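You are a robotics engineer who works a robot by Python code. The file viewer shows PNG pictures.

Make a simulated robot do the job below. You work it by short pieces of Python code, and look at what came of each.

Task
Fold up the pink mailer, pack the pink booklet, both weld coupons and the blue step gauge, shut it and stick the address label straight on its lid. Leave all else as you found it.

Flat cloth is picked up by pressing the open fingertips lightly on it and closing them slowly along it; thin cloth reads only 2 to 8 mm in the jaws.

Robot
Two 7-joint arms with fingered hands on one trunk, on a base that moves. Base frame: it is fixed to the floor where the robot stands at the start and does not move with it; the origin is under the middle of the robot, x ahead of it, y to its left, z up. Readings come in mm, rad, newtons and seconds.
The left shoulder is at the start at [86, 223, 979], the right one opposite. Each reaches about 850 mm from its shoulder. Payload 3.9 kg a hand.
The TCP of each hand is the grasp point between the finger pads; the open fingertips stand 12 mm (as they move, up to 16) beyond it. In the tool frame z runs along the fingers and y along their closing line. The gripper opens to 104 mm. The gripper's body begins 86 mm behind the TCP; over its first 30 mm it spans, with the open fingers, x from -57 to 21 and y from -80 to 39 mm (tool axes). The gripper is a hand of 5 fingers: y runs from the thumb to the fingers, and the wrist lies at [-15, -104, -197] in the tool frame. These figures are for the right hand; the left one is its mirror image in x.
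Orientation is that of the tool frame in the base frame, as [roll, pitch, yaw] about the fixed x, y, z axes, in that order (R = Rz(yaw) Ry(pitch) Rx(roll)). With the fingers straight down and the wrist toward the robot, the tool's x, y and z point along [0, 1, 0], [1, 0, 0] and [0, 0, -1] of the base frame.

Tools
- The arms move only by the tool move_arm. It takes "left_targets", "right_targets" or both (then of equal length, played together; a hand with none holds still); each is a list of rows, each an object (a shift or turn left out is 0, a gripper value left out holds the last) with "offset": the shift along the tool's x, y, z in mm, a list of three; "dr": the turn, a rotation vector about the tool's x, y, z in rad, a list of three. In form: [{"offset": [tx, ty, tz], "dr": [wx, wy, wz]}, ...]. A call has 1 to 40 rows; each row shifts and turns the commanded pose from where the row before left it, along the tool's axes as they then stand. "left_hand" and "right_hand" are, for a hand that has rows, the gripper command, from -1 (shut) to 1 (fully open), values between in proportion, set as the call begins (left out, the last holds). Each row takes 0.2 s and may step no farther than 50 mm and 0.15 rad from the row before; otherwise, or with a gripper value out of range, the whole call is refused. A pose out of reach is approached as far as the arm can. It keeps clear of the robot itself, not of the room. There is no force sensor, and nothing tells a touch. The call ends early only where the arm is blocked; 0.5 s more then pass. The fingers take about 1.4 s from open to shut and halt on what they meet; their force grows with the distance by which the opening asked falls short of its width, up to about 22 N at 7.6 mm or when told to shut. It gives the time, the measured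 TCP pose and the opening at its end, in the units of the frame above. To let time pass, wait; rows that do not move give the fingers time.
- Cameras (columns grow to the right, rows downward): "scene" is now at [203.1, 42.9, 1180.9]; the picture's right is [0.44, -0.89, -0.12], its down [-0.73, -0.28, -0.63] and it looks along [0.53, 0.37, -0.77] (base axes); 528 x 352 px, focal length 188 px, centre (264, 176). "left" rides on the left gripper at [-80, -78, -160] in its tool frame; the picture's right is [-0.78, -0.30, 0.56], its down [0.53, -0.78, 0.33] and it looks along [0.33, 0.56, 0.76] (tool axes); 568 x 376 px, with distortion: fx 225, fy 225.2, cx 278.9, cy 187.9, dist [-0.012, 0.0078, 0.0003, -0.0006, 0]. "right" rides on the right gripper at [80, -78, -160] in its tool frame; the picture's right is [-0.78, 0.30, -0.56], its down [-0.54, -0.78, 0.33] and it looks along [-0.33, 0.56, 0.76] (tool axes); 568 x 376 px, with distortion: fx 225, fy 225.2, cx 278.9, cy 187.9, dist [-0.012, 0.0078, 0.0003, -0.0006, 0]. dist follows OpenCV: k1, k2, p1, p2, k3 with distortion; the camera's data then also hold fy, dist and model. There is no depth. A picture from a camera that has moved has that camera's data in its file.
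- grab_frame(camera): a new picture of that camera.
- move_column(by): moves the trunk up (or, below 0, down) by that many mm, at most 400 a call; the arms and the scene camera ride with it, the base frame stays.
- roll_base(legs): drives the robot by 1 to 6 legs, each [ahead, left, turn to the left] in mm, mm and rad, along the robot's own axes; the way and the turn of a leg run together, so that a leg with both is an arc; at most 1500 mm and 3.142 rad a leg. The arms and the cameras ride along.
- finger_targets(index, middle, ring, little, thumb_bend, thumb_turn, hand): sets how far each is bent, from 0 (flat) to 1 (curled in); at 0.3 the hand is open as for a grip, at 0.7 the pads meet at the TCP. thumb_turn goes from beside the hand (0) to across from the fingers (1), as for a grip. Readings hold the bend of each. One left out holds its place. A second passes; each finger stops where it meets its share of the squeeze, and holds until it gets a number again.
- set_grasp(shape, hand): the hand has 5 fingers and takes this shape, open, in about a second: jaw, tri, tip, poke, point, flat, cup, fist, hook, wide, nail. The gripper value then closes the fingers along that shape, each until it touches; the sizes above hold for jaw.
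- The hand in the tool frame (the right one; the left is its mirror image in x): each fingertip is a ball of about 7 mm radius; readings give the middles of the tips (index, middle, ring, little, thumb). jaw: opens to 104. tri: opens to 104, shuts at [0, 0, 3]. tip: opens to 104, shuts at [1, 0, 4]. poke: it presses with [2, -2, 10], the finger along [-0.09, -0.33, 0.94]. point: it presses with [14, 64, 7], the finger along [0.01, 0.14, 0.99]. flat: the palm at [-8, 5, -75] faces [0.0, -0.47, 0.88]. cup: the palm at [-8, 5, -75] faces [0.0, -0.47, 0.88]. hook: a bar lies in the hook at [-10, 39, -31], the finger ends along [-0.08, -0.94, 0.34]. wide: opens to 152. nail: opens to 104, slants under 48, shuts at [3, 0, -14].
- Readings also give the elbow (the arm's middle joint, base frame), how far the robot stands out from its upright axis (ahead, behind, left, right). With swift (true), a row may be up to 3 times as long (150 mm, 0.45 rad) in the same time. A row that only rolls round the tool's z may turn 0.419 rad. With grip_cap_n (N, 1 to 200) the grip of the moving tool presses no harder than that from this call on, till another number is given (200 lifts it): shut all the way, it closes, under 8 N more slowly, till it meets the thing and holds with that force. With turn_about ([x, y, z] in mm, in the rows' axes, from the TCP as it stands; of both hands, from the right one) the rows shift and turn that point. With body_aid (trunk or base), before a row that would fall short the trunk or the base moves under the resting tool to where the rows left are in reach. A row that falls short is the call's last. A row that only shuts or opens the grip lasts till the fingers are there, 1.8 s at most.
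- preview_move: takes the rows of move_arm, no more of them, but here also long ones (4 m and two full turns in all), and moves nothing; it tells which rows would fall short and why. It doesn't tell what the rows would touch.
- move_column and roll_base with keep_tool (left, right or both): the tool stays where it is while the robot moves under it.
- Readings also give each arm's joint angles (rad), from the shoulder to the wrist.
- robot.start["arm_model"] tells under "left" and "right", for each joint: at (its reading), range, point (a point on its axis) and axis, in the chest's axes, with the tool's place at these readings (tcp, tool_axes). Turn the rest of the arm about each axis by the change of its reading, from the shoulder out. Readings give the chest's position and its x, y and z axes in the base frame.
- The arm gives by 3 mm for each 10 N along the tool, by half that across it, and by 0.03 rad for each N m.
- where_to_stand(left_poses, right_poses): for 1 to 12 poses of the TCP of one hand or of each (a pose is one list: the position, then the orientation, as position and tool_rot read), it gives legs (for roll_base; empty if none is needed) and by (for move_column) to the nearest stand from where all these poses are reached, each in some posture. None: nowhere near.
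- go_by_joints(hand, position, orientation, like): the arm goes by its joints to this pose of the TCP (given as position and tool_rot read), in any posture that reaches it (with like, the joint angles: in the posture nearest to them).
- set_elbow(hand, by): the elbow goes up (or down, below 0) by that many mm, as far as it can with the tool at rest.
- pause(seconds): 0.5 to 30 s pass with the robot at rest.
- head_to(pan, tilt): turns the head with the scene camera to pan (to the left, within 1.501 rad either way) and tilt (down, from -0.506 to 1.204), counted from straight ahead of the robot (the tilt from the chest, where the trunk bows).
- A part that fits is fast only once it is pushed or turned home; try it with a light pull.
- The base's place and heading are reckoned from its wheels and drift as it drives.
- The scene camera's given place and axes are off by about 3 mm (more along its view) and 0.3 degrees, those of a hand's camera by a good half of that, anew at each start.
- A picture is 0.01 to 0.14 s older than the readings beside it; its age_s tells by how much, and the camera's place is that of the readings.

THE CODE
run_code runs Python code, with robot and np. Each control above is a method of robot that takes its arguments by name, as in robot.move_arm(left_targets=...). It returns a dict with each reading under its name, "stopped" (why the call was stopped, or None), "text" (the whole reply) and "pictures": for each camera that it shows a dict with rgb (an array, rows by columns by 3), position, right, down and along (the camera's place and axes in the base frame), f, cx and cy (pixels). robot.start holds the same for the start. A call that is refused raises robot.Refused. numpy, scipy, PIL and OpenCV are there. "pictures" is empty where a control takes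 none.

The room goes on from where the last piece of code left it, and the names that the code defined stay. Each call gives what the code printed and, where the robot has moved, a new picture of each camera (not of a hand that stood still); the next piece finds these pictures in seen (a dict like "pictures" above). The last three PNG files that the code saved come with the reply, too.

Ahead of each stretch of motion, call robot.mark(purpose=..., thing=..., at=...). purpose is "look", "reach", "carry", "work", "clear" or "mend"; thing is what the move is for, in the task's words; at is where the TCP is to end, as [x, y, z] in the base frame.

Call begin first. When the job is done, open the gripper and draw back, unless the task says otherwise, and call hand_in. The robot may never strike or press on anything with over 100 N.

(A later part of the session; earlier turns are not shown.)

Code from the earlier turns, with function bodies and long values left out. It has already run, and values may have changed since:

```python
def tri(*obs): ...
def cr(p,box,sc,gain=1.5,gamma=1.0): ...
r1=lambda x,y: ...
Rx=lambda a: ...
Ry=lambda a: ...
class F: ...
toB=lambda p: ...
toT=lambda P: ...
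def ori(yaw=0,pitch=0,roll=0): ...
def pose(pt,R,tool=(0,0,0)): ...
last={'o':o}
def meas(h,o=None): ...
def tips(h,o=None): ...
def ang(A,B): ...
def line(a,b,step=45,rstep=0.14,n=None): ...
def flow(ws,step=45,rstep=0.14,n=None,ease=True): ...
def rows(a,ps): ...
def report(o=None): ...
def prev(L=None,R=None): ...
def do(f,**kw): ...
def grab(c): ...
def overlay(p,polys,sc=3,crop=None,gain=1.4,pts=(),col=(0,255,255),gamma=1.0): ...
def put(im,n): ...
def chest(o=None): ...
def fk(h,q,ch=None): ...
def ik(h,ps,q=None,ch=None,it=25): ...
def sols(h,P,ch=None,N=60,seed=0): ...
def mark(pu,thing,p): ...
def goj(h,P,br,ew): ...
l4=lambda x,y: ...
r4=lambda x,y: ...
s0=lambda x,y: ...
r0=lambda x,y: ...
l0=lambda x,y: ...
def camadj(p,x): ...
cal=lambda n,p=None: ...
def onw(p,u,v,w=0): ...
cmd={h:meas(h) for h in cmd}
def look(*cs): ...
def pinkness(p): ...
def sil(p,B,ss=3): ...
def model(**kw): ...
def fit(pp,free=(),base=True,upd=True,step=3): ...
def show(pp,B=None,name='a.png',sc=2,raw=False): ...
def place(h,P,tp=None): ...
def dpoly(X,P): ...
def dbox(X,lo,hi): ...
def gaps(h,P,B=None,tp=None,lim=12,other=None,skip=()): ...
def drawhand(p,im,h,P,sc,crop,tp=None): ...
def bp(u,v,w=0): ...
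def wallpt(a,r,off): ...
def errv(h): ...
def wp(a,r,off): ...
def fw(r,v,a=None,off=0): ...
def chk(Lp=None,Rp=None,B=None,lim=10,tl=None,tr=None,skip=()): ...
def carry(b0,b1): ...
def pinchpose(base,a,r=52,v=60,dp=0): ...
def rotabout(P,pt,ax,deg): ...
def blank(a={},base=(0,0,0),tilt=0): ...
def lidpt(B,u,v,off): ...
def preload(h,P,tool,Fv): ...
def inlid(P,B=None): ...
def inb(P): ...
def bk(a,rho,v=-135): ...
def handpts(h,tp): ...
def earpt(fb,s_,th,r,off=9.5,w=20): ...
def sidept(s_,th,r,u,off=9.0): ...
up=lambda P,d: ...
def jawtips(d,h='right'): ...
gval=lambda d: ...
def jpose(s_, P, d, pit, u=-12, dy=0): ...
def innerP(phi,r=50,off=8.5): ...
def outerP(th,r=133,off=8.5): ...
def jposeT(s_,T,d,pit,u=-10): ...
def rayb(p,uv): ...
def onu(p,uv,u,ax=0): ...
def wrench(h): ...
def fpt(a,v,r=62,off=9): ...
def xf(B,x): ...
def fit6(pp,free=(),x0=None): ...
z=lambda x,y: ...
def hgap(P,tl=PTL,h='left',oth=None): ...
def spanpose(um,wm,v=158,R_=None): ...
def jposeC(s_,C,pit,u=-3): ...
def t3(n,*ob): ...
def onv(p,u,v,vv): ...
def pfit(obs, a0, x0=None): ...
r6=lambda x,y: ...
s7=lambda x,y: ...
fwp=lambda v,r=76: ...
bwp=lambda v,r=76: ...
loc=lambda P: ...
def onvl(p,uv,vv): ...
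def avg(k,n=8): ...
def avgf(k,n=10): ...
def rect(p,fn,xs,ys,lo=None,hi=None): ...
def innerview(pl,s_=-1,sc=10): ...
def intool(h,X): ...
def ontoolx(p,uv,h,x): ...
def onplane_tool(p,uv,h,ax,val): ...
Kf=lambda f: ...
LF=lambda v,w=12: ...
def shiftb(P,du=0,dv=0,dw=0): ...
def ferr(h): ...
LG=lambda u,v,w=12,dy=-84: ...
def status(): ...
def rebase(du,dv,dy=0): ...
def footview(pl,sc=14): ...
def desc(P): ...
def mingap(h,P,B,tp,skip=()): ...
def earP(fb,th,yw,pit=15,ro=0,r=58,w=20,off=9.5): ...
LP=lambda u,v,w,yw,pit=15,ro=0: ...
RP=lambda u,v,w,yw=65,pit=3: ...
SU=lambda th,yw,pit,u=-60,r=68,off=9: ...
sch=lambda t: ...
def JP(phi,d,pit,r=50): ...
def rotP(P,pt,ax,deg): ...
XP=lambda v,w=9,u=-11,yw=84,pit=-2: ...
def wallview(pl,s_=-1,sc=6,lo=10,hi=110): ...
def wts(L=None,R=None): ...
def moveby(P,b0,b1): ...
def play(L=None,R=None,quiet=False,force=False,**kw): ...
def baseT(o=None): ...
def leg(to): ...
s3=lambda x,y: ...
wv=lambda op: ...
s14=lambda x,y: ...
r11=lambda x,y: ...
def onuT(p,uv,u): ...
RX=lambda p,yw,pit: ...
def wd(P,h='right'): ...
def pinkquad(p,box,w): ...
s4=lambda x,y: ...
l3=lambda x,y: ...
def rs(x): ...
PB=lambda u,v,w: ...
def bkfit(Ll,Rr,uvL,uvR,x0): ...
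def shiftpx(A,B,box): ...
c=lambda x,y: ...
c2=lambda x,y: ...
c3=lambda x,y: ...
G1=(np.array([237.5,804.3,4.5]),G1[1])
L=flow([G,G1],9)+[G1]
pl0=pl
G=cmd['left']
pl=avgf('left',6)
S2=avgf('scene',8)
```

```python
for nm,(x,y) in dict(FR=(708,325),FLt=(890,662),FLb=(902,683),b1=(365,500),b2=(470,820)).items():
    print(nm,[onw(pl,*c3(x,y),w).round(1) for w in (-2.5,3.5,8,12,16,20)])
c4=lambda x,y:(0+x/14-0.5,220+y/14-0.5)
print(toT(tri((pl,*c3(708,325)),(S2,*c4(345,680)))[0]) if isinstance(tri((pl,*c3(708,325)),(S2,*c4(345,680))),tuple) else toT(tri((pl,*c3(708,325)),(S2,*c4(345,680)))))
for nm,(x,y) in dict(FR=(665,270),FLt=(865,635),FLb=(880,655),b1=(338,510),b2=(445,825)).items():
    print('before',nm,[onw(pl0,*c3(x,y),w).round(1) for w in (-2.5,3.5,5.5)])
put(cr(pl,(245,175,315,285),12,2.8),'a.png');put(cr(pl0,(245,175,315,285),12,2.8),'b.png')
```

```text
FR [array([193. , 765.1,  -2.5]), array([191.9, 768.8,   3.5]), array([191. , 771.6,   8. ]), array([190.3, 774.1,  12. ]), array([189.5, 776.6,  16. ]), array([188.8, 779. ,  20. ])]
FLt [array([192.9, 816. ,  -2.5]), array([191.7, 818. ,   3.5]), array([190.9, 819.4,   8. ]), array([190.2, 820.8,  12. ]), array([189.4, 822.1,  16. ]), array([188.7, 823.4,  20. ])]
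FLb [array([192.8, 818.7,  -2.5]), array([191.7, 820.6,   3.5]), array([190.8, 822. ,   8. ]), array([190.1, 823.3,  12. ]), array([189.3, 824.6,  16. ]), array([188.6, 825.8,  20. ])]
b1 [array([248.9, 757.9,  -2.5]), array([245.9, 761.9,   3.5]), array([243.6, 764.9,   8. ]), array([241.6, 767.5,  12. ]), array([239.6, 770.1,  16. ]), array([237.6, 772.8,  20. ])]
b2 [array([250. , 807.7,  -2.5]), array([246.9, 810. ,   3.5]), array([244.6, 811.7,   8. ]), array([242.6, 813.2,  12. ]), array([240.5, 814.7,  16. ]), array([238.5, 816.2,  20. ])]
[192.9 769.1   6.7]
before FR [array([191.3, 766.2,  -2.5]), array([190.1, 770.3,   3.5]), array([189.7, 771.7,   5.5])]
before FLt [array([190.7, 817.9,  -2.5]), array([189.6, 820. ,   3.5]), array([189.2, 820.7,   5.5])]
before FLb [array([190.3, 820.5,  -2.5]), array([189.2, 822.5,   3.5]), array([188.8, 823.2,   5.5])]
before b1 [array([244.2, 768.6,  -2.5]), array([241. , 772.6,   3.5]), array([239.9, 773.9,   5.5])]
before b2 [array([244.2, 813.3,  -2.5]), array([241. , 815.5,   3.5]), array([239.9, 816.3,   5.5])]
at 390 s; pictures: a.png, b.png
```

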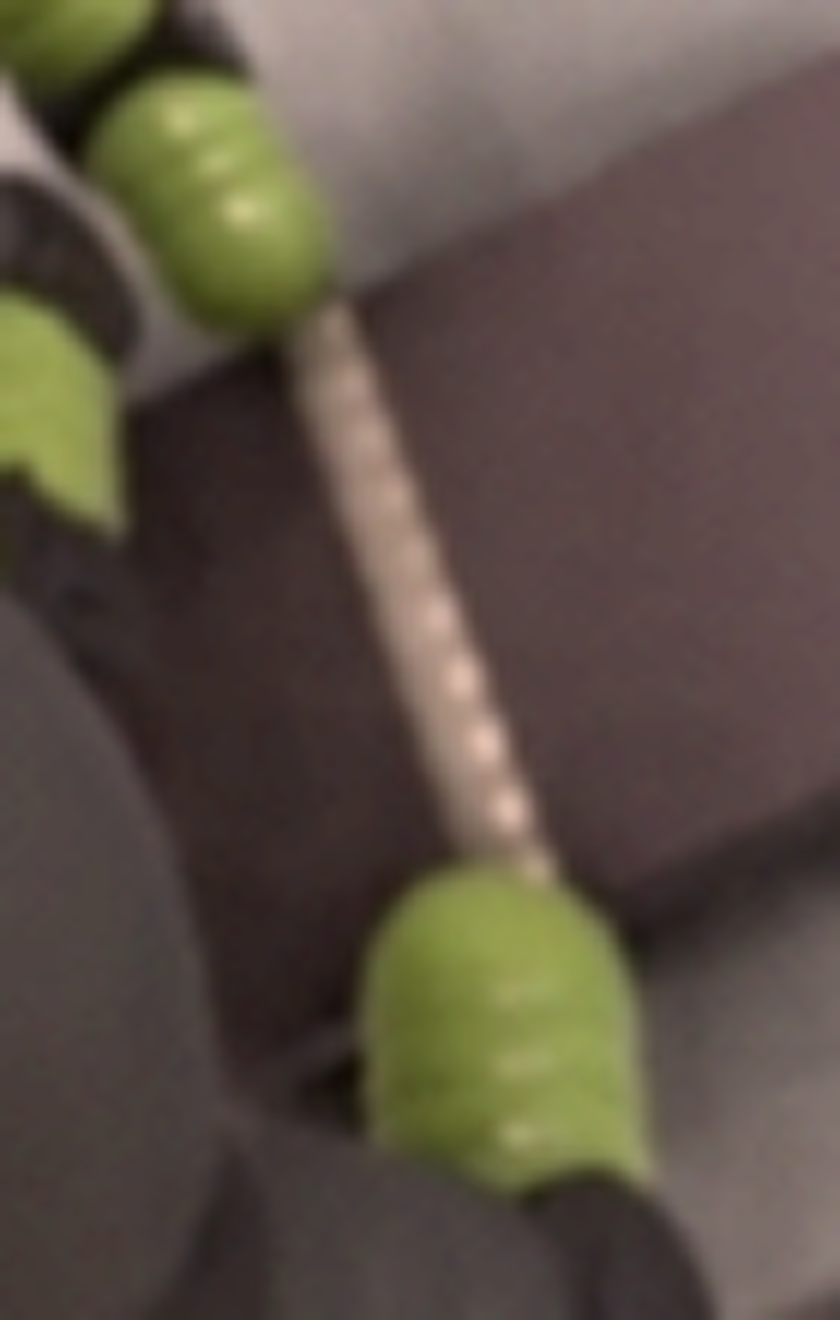

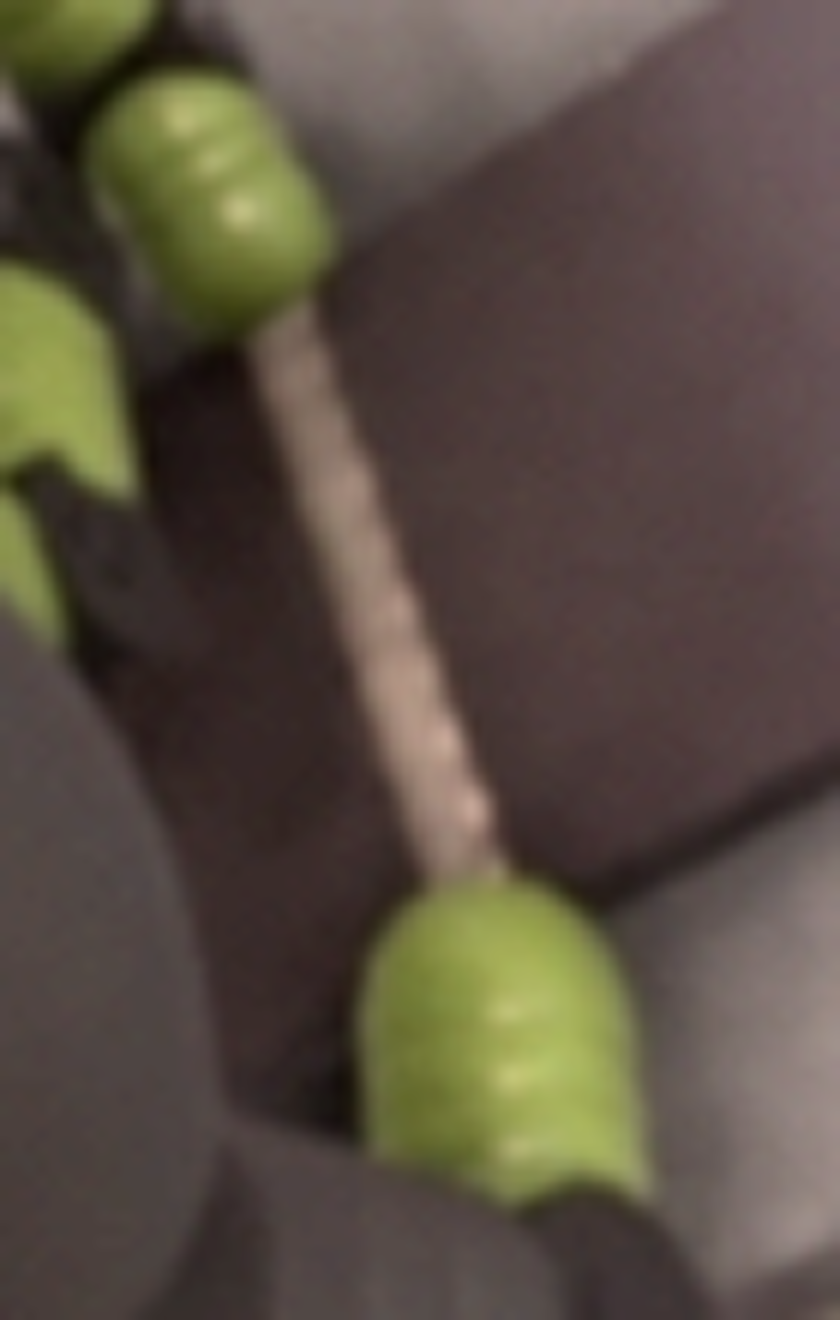

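```python
G=cmd['left']
play([up(G,d) for d in (5,12,19,20,20)],None); print(last['o']['left_fingertips'],last['o']['left_bend']); print(tips('left')[[0,4]].round(1))
pl=avgf('left',6); put(cr(pl,(220,130,400,310),7,2),'a.png')
S2=avgf('scene',8); put(cr(S2,(0,220,60,300),14,2.2),'b.png')
```

```text
left tcp [240.1 796.6  28.9] err [ 2.2 -8.2 -8.1] rot err 0.013 w 29.9 elbow [-29.9 888.6 326.8] q [1.744, 1.73, -2.154, 0.92, 2.477, -1.276, -1.756]
right tcp [-343.8  248.5  -50.7] err [-2.6 -2.7  1.6] rot err 0.004 w 47.2 elbow [-768.3  108.2  224.8] q [0.709, 1.145, -1.684, 2.227, -0.567, -0.286, 1.37]
t 391.8 stopped None ["left joints allow a turn about the tool's z of: [0.698, -1.047]"]
[[-1.6, 20.7, -13.4], [8.7, -3.7, -49.4], [25.0, -7.3, -56.6], [36.0, -8.4, -62.5], [-2.0, -23.5, -15.1]] [0.71, 0.94, 0.96, 0.97, 0.5, 1.0]
[[238.5 775.7  42. ]
 [238.2 819.9  44.4]]
at 393 s; pictures: scene, left, a.png, b.png
```

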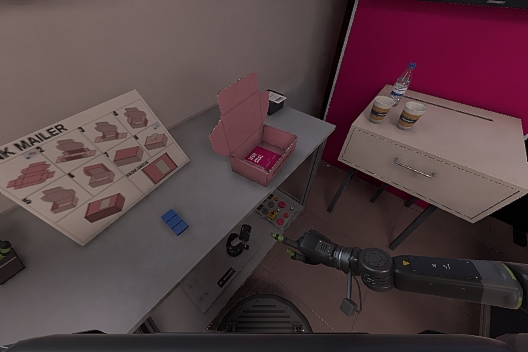

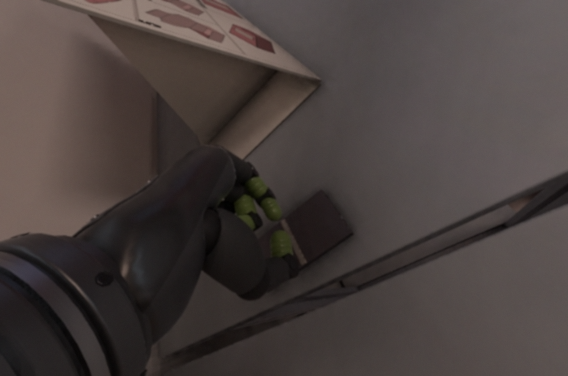

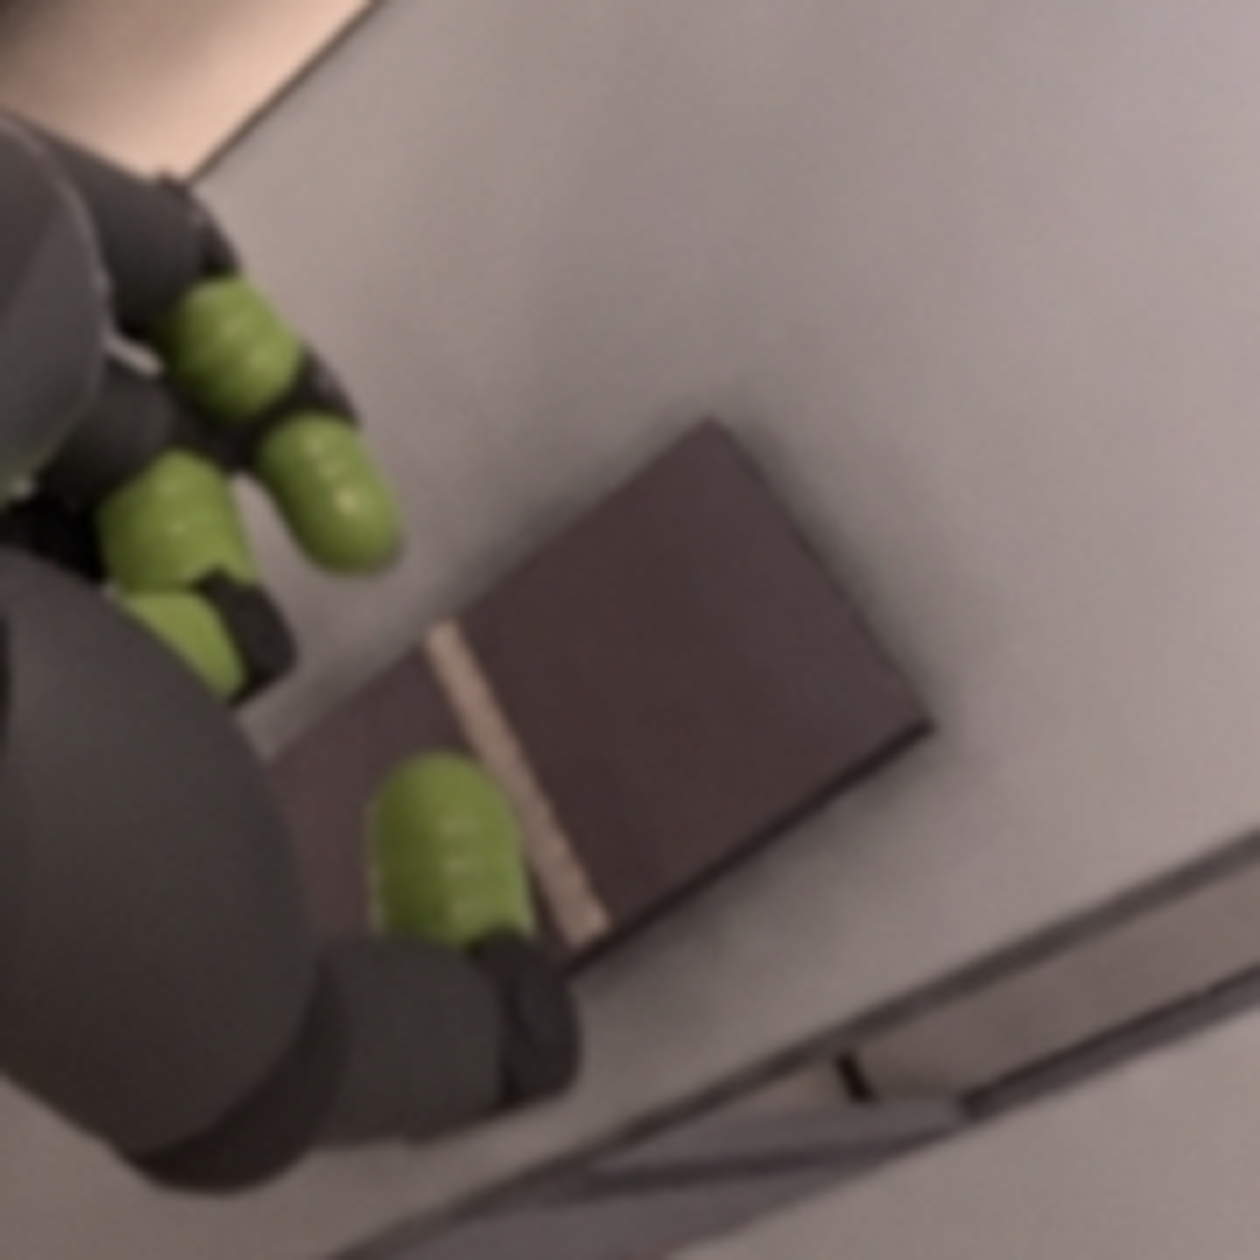

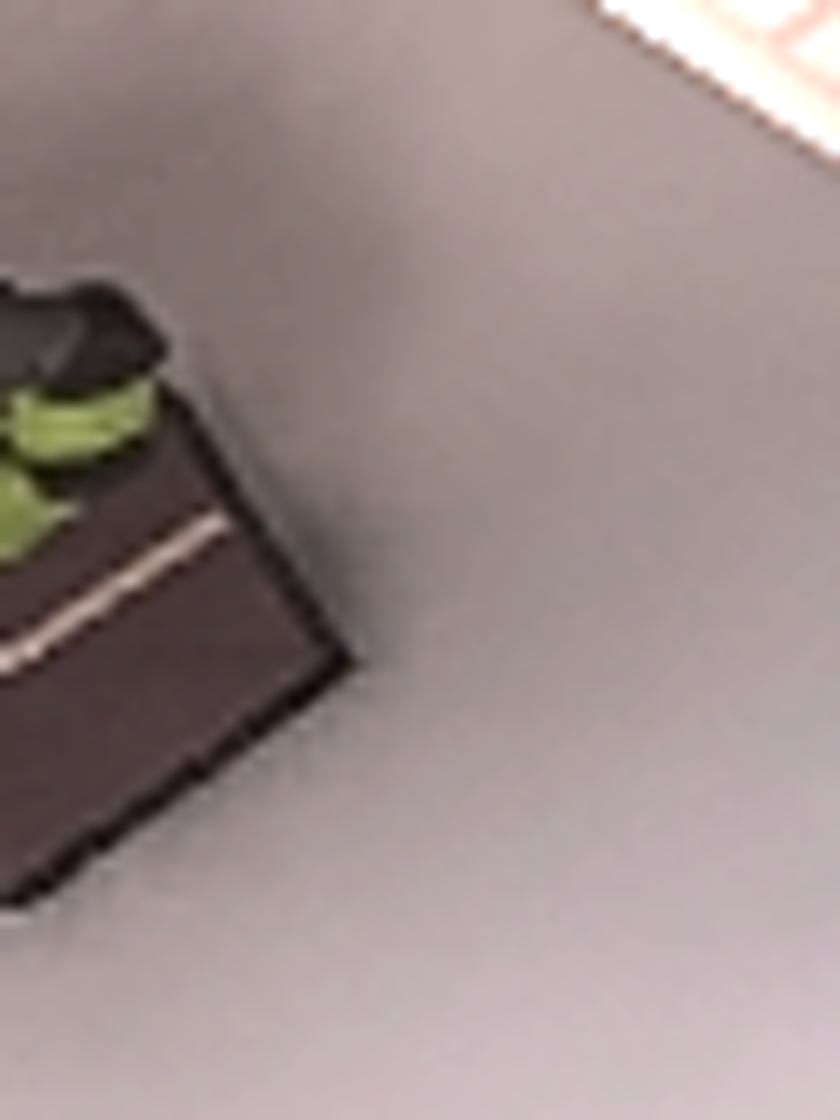

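```python
for nm,(x,y) in dict(FR=(710,417),FLt=(922,712),FLb=(936,728),b1=(440,628),b2=(590,932),e1=(600,1135),e2=(1258,838),f1=(700,1252),f2=(1258,1018)).items():
    print(nm,[onw(pl,*c3(x,y),w).round(1) for w in (-2.5,3.5,5.5)])
put(cr(pl,(0,190,568,376),3,2),'a.png')
print(robot.start['arm_model']['left'])
```

```text
FR [array([203.2, 766.2,  -2.5]), array([202. , 769.5,   3.5]), array([201.5, 770.6,   5.5])]
FLt [array([196.7, 816.5,  -2.5]), array([195.6, 818.3,   3.5]), array([195.3, 818.9,   5.5])]
FLb [array([196.1, 819. ,  -2.5]), array([195.1, 820.7,   3.5]), array([194.7, 821.3,   5.5])]
b1 [array([254.2, 771.8,  -2.5]), array([251.3, 774.9,   3.5]), array([250.3, 776. ,   5.5])]
b2 [array([248.8, 821.5,  -2.5]), array([246.1, 823.1,   3.5]), array([245.2, 823.6,   5.5])]
e1 [array([257.5, 844.2,  -2.5]), array([254.5, 845.1,   3.5]), array([253.5, 845.4,   5.5])]
e2 [array([171.4, 845.3,  -2.5]), array([171.1, 846.1,   3.5]), array([171. , 846.4,   5.5])]
f1 [array([250.2, 860.4,  -2.5]), array([247.5, 860.8,   3.5]), array([246.5, 860.9,   5.5])]
f2 [array([181.1, 860.8,  -2.5]), array([180.5, 861.2,   3.5]), array([180.3, 861.3,   5.5])]
{'at': [0.95592, 2.04622, 0.02269, 1.65283, 2.04797, -1.59139, 0.08221], 'range': [[-1.15192, 2.96706], [-0.40143, 2.56563], [-2.56563, 2.56563], [0.03491, 2.51327], [-2.86234, 2.86234], [-2.00713, 2.00713], [-3.00197, 3.00197]], 'point': [[39.3, 151.2, 0.8], [39.2, 220.7, 1.0], [2.4, 308.0, 27.1], [-72.3, 511.5, 104.7], [-21.9, 521.0, 189.1], [99.2, 503.6, 354.4], [142.9, 503.8, 321.0]], 'axis': [[0.0006, -1.0, -0.0023], [0.5765, -0.0015, 0.8171], [0.3745, -0.8883, -0.2659], [0.7391, 0.4591, -0.4928], [-0.5887, 0.0847, -0.8039], [-0.0486, -0.9964, -0.0694], [-0.7947, -0.0035, 0.607]], 'slides': [False, False, False, False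, False, False, False], 'tcp': [252.9, 489.4, 192.5], 'tool_axes': [[-0.0012, 1.0, 0.0041], [0.963, 0.0001, 0.2693], [0.2693, 0.0043, -0.963]]}
at 393 s; pictures: a.png
```

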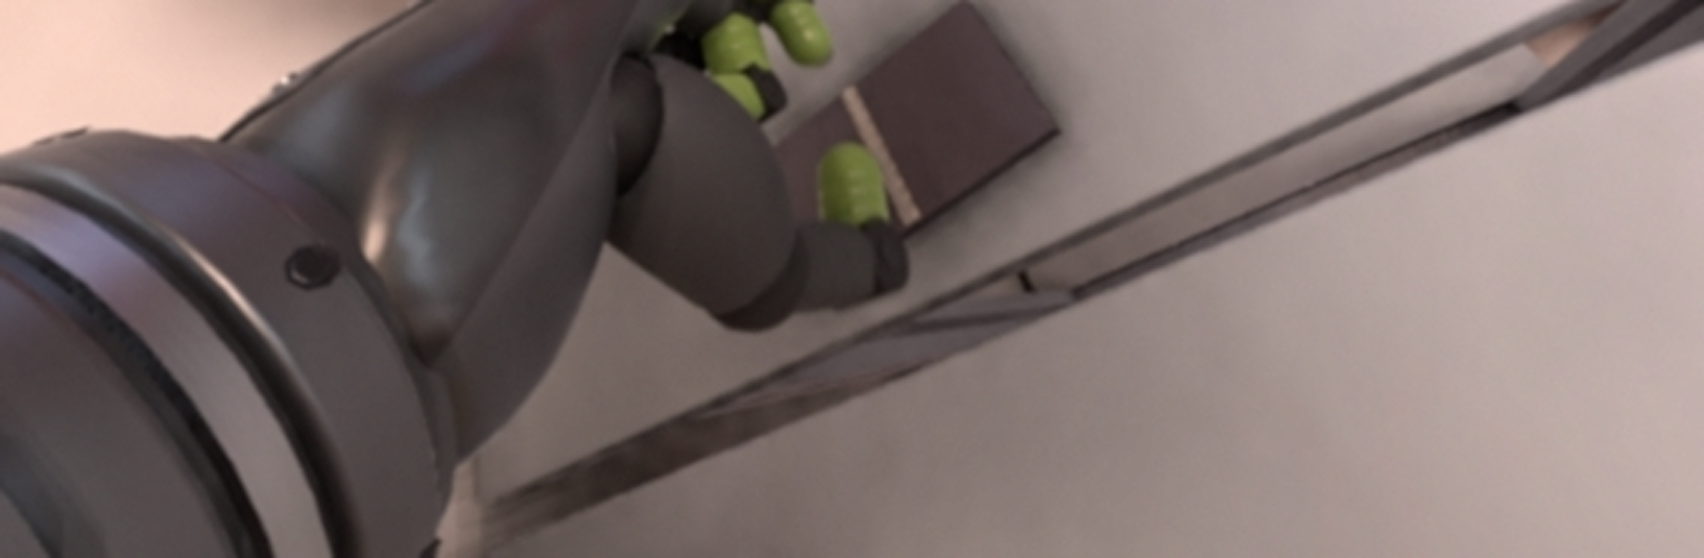

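```python
mark('mend','left weld coupon',pose((248,799.5,8),ori(-83.5)))
do('set_grasp',shape='tri',hand='left')
G=pose((247.5,807.6,14.2),ori(-83.5))
L=flow([cmd['left'],(G[0]+[0,0,13],G[1]),G],9)
play(L,None,left_hand=gval(80),grip_cap_n=5); print(tips('left')[[0,1,4]].round(1))
pl=avgf('left',4); put(cr(pl,(220,130,400,310),7,2),'a.png')
```

```text
left tcp [249.7 798.7   7.1] err [ 2.2 -8.9 -7.1] rot err 0.006 w 65.5 elbow [-22.5 878.  324.6] q [1.747, 1.698, -2.295, 0.874, 2.648, -1.176, -1.775]
right tcp [-344.4  248.1  -50.9] err [-3.2 -3.1  1.4] rot err 0.004 w 47.2 elbow [-768.3  108.2  224.8] q [0.709, 1.145, -1.684, 2.227, -0.567, -0.286, 1.37]
t 395.0 stopped None ["left joints allow a turn about the tool's z of: [0.175, -0.873]"]
[[245.5 757.5   3.2]
 [263.3 760.6   3.3]
 [244.9 837.8   3.8]]
at 395 s; pictures: scene, left, a.png
```

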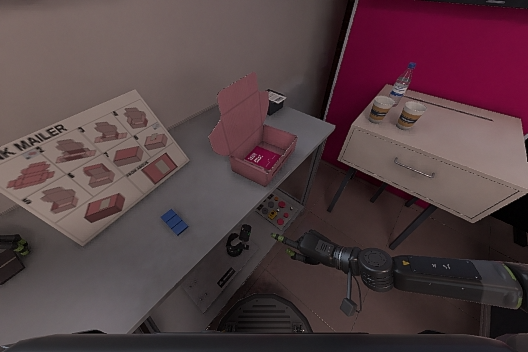

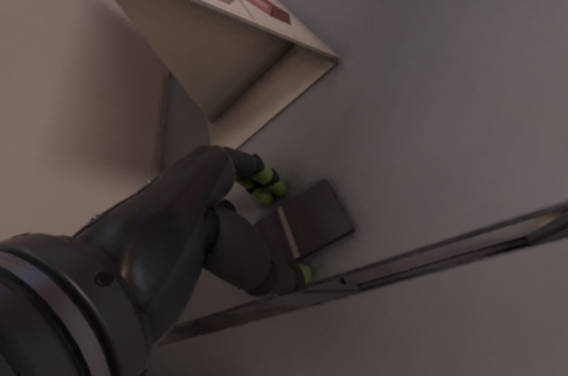

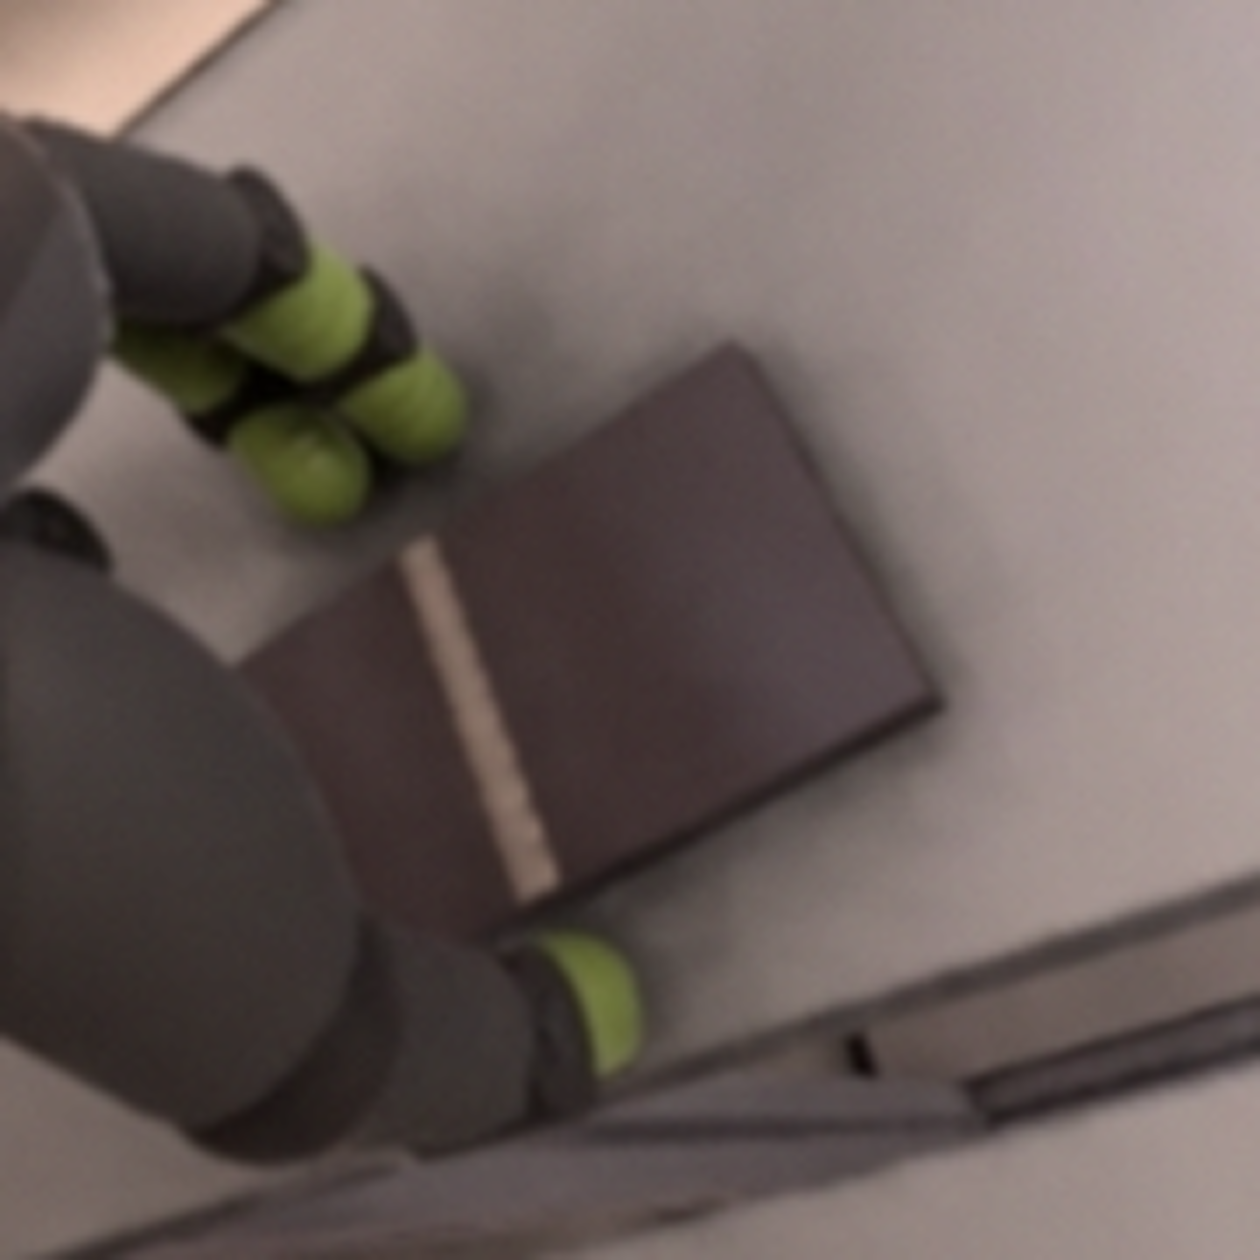

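```python
G=cmd['left']
G1=pose((244.5,827.2,14.6),ori(-90.6))
fp=G1[0]+np.array([0,-33,-4.])
G2=rotP(G1,fp,np.array([1.,0,0]),-4.0); G2=up(G2,-0.7)
L=[G]+line(G,G1,n=4)+line(G1,G2,n=2)+[G2]
print(prev(L)['text'])
mark('mend','left weld coupon',pose((246,819,6),ori(-90)))
play(L,None,left_hand=gval(67.5),grip_cap_n=7.5); print(tips('left')[[0,1,4]].round(1)); print(last['o']['left_fingertips'],last['o']['left_bend'])
pl=avgf('left',4); put(cr(pl,(220,130,400,310),7,2),'a.png')
```

```text
every row is in reach
left fingertips at the last pose, as now bent (base frame): [[440.0, 956.0, 887.0], [457.0, 962.0, 886.0], [454.0, 1016.0, 942.0], [464.0, 1021.0, 948.0], [420.0, 1033.0, 881.0]]
every row is in reach
left fingertips at the last pose, as now bent (base frame): [[440.0, 956.0, 887.0], [457.0, 962.0, 886.0], [454.0, 1016.0, 942.0], [464.0, 1021.0, 948.0], [420.0, 1033.0, 881.0]]
left tcp [245.  819.3   5.6] err [ 0.5 -8.1 -6. ] rot err 0.012 w 52.8 elbow [-25.1 855.6 237.7] q [2.96, 1.941, -2.576, 0.581, 1.775, -1.641, -1.826]
right tcp [-343.9  248.4  -50.6] err [-2.7 -2.7  1.7] rot err 0.004 w 47.2 elbow [-766.9  109.6  229.1] q [0.691, 1.14, -1.674, 2.213, -0.585, -0.281, 1.381]
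t 397.9 stopped None ["left joints allow a turn about the tool's z of: [0.0, -2.967]"]
[[236.  785.3   5.5]
 [252.9 785.9   5.6]
 [245.7 853.3   0.1]]
[[-8.5, 34.1, 2.8], [8.4, 33.2, 2.7], [25.4, -7.9, -56.5], [36.8, -8.0, -62.4], [0.1, -34.3, 2.8]] [0.5, 0.5, 0.95, 0.96, 0.5, 1.0]
at 398 s; pictures: scene, left, a.png
```

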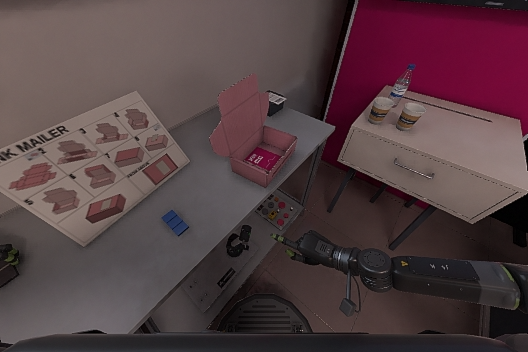

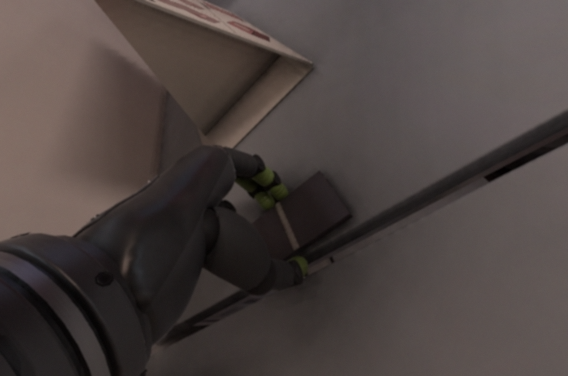

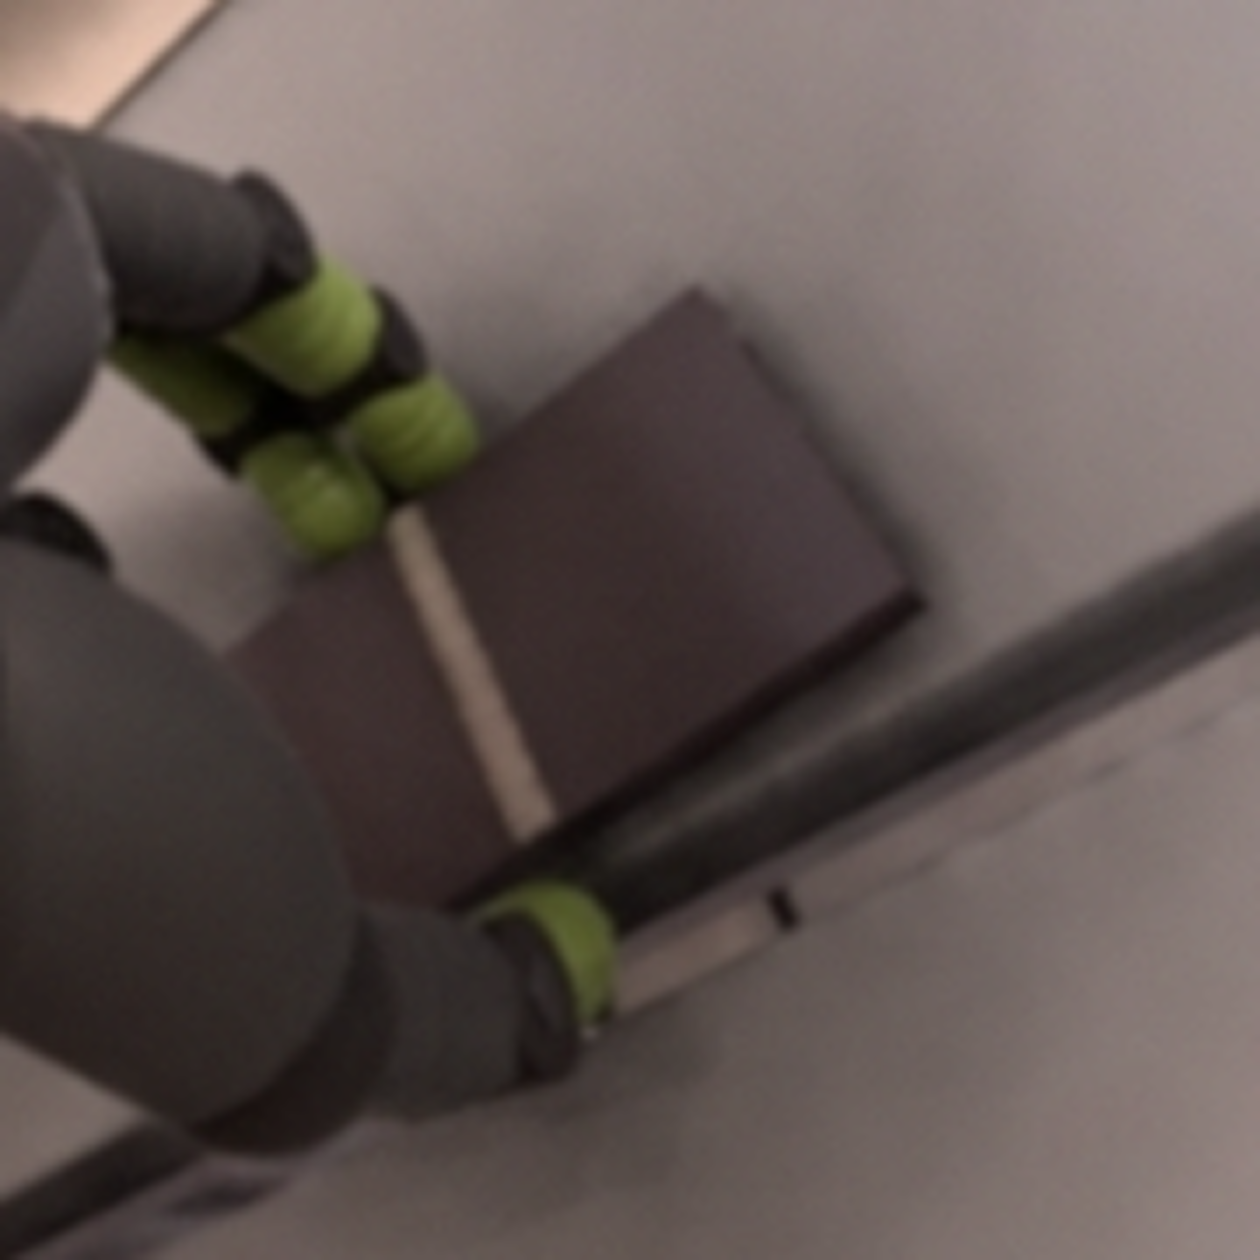

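```python
G=cmd['left']
tp=G[0]+G[1]@np.array([0,-34,3.])
G1=rotP(G,tp,np.array([1.,0,0]),2.6); G1=shiftb(G1,0.5,0,-0.6)
play([G1],None); print(tips('left')[[0,1,4]].round(1))
play([G1]*5,None,left_hand=-1,grip_cap_n=7.5); print(tips('left')[[0,1,4]].round(1)); print(last['o']['left_fingertips'],last['o']['left_bend'])
pl=avgf('left',4); put(cr(pl,(220,130,400,310),7,2),'a.png'); pl0=pl
```

```text
left tcp [246.8 817.4   6.9] err [ 1.8 -9.9 -2.5] rot err 0.021 w 52.2 elbow [-27.6 857.1 240.4] q [2.922, 1.943, -2.557, 0.634, 1.765, -1.62, -1.792]
right tcp [-344.6  248.2  -50.8] err [-3.4 -3.   1.5] rot err 0.004 w 47.2 elbow [-766.9  109.6  229.1] q [0.693, 1.138, -1.676, 2.213, -0.581, -0.281, 1.379]
t 398.6 stopped None ["left joints allow a turn about the tool's z of: [0.0, -2.793]"]
[[236.9 784.    4.7]
 [255.2 783.8   5.5]
 [247.5 851.5   2.6]]
left tcp [245.9 817.5   7.4] err [ 0.9 -9.7 -2. ] rot err 0.018 w 46.3 elbow [-27.7 856.8 240.1] q [2.92, 1.943, -2.557, 0.637, 1.765, -1.62, -1.789]
right tcp [-344.8  248.4  -50.8] err [-3.6 -2.8  1.5] rot err 0.004 w 47.2 elbow [-766.9  109.6  229.1] q [0.693, 1.138, -1.676, 2.215, -0.583, -0.283, 1.379]
t 400.3 stopped None ["left joints allow a turn about the tool's z of: [0.0, -2.793]"]
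[[236.  786.3   5.1]
 [252.6 788.4   5.5]
 [245.9 847.8   3.6]]
[[-9.4, 31.3, 3.6], [7.2, 28.9, 3.1], [25.3, -6.4, -62.3], [35.9, -8.3, -67.7], [-0.4, -30.4, 2.6]] [0.52, 0.53, 1.0, 1.0, 0.52, 1.0]
at 400 s; pictures: scene, left, a.png
```

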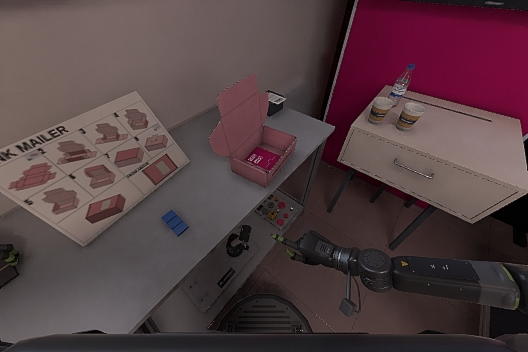

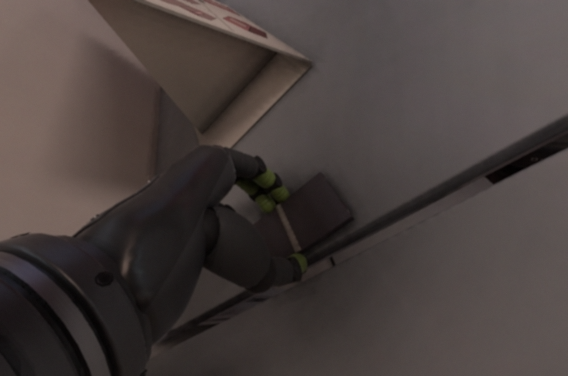

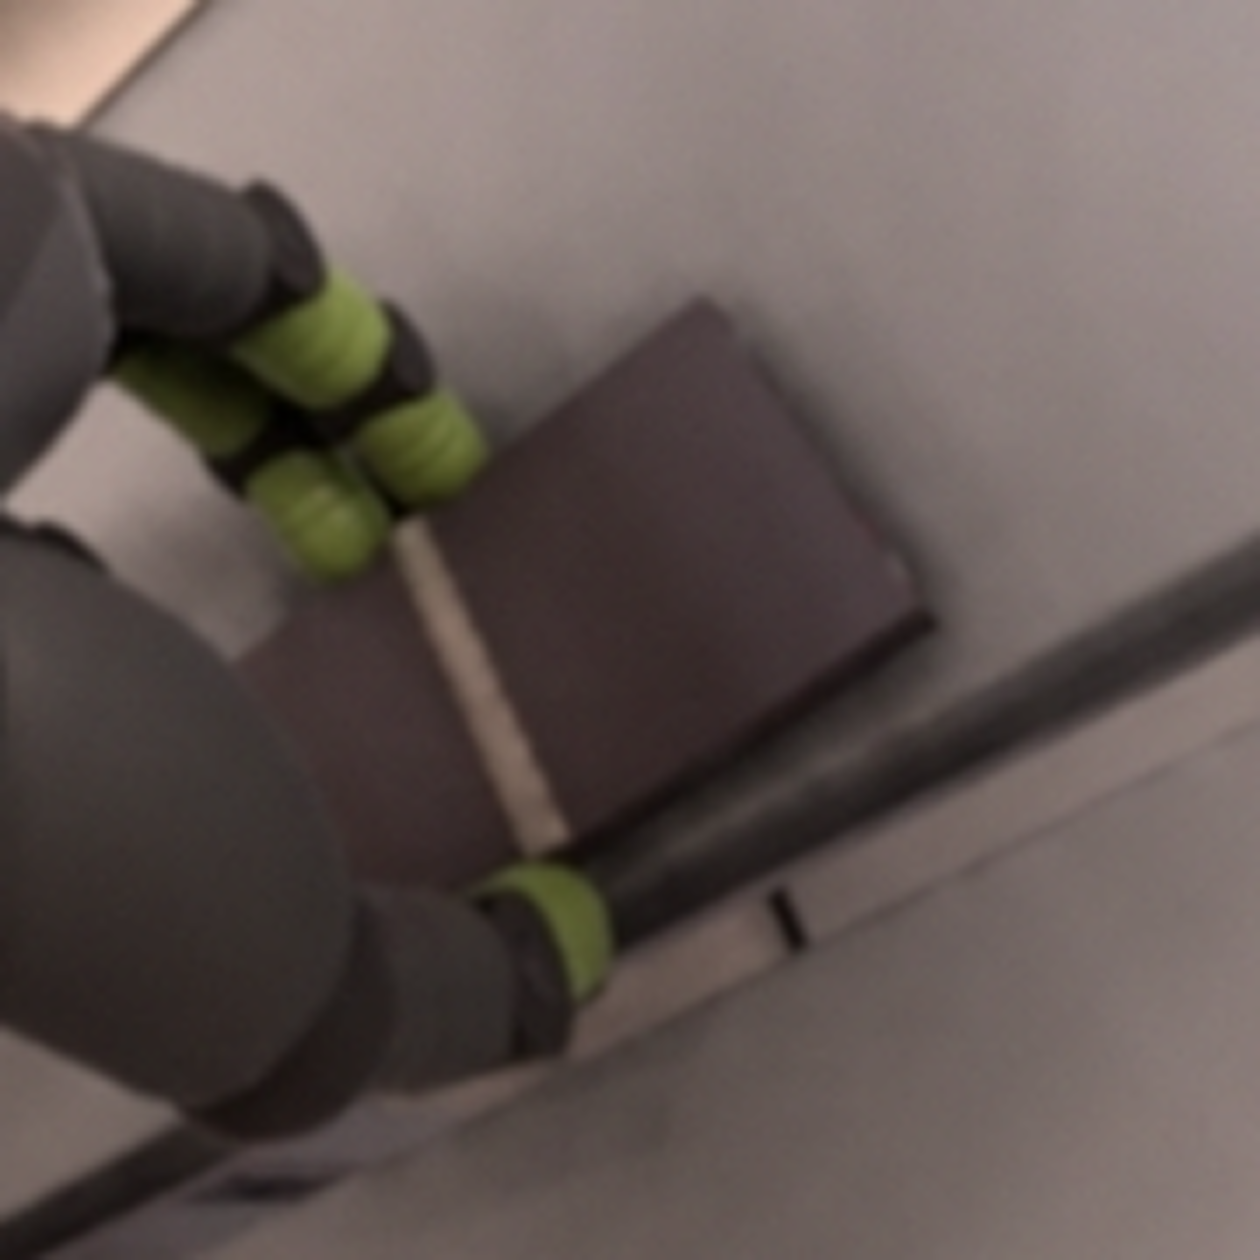

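```python
G=cmd['left']
fp=G[0]+G[1]@np.array([0,30,3.])
G1=shiftb(G,0,5.5,0); G2=shiftb(rotP(G,fp,np.array([1.,0,0]),-2.5),0,5.5,-0.5)
G3=(G2[0]+[-4,0,0],G2[1])
L=[shiftb(G,-2,3,0),shiftb(G1,-4,0,0),G3,G3,G3]
play(L,None); print(tips('left')[[0,1,4]].round(1)); print(last['o']['left_fingertips'],last['o']['left_bend'])
pl=avgf('left',4); put(cr(pl,(220,130,400,310),7,2),'a.png'); pl0=pl
```

```text
left tcp [242.3 822.5   5.4] err [  2.1 -10.2  -2.2] rot err 0.017 w 46.1 elbow [-29.3 856.8 239.3] q [2.913, 1.948, -2.529, 0.6, 1.78, -1.641, -1.829]
right tcp [-344.5  248.2  -50.8] err [-3.3 -2.9  1.5] rot err 0.004 w 47.2 elbow [-766.9  109.6  229.1] q [0.693, 1.138, -1.676, 2.215, -0.583, -0.283, 1.379]
t 401.4 stopped None ["left joints allow a turn about the tool's z of: [0.0, -2.967]"]
[[232.4 791.2   4.3]
 [250.  792.3   5. ]
 [242.4 852.6   0.4]]
[[-9.4, 31.3, 3.6], [8.2, 30.0, 3.0], [25.3, -3.8, -65.4], [37.0, -5.4, -71.4], [-0.4, -30.4, 2.6]] [0.52, 0.53, 1.0, 1.0, 0.53, 1.0]
at 401 s; pictures: scene, left, a.png
```

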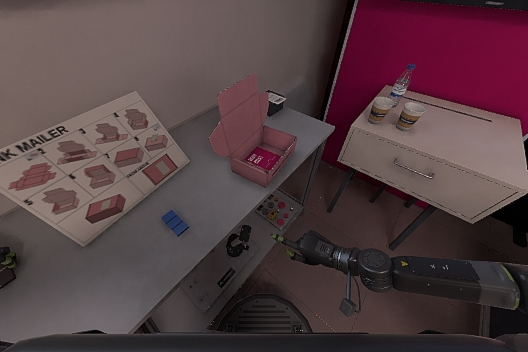

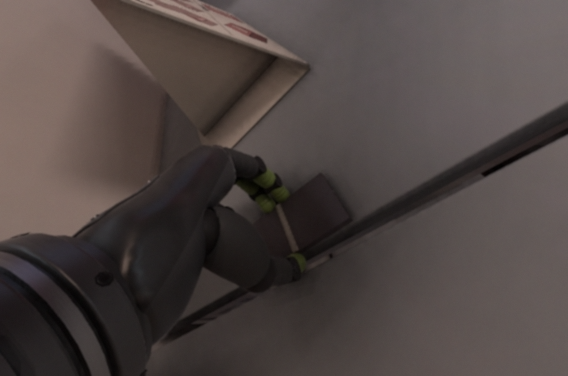

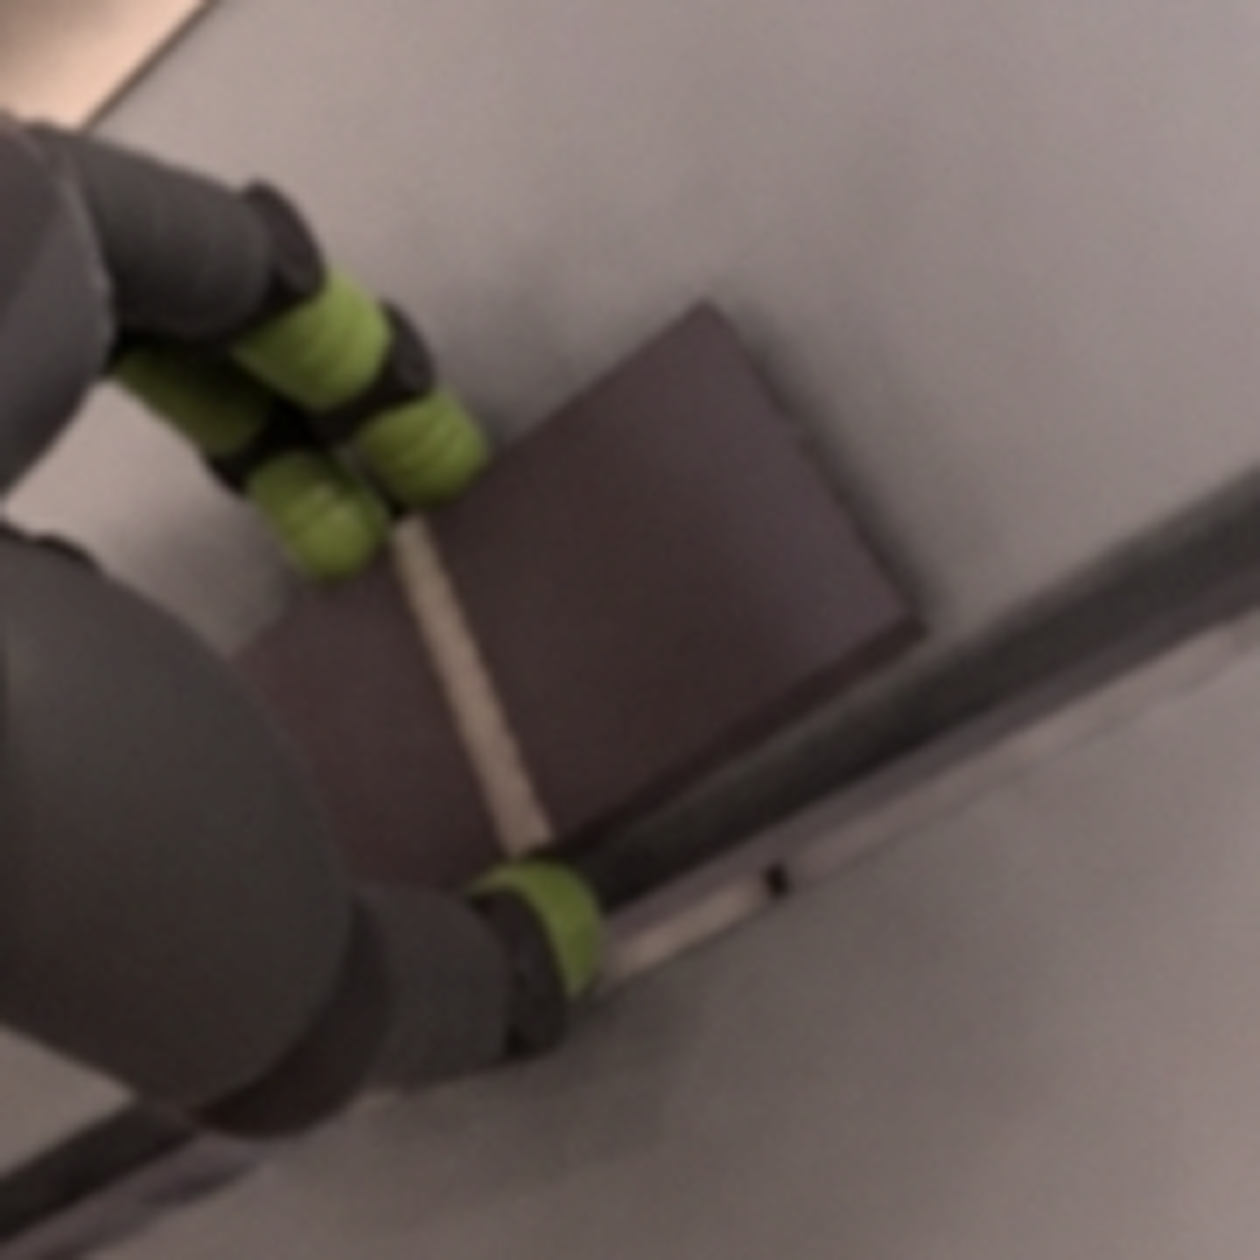

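```python
G=cmd['left']
L=[shiftb(G,-du,0,d) for du,d in ((0,3),(0,6),(1,10),(4,14),(9,18),(12,19),(12,19),(12,19))]
play(L,None); print(tips('left')[[0,1,4]].round(1)); print(last['o']['left_fingertips'],last['o']['left_bend'])
pl=avgf('left',4); put(cr(pl,(220,130,400,310),7,2),'a.png')
```

```text
left tcp [228.  825.   18.5] err [-0.3 -6.1 -8.1] rot err 0.007 w 29.7 elbow [-51.7 876.  235. ] q [2.717, 1.988, -2.334, 0.773, 1.777, -1.648, -1.733]
right tcp [-344.5  249.1  -50.5] err [-3.3 -2.1  1.8] rot err 0.004 w 47.2 elbow [-765.6  106.6  230. ] q [0.691, 1.14, -1.674, 2.213, -0.585, -0.281, 1.381]
t 403.5 stopped None ["left joints allow a turn about the tool's z of: [0.175, -3.142]"]
[[219.8 802.8  16. ]
 [236.2 804.   16.4]
 [228.3 844.7  15.1]]
[[-7.9, 22.1, 4.1], [8.5, 20.7, 3.6], [24.3, -6.9, -60.6], [36.3, -6.9, -65.9], [0.0, -19.9, 2.0]] [0.59, 0.6, 0.98, 0.99, 0.59, 1.0]
at 404 s; pictures: scene, left, a.png
```

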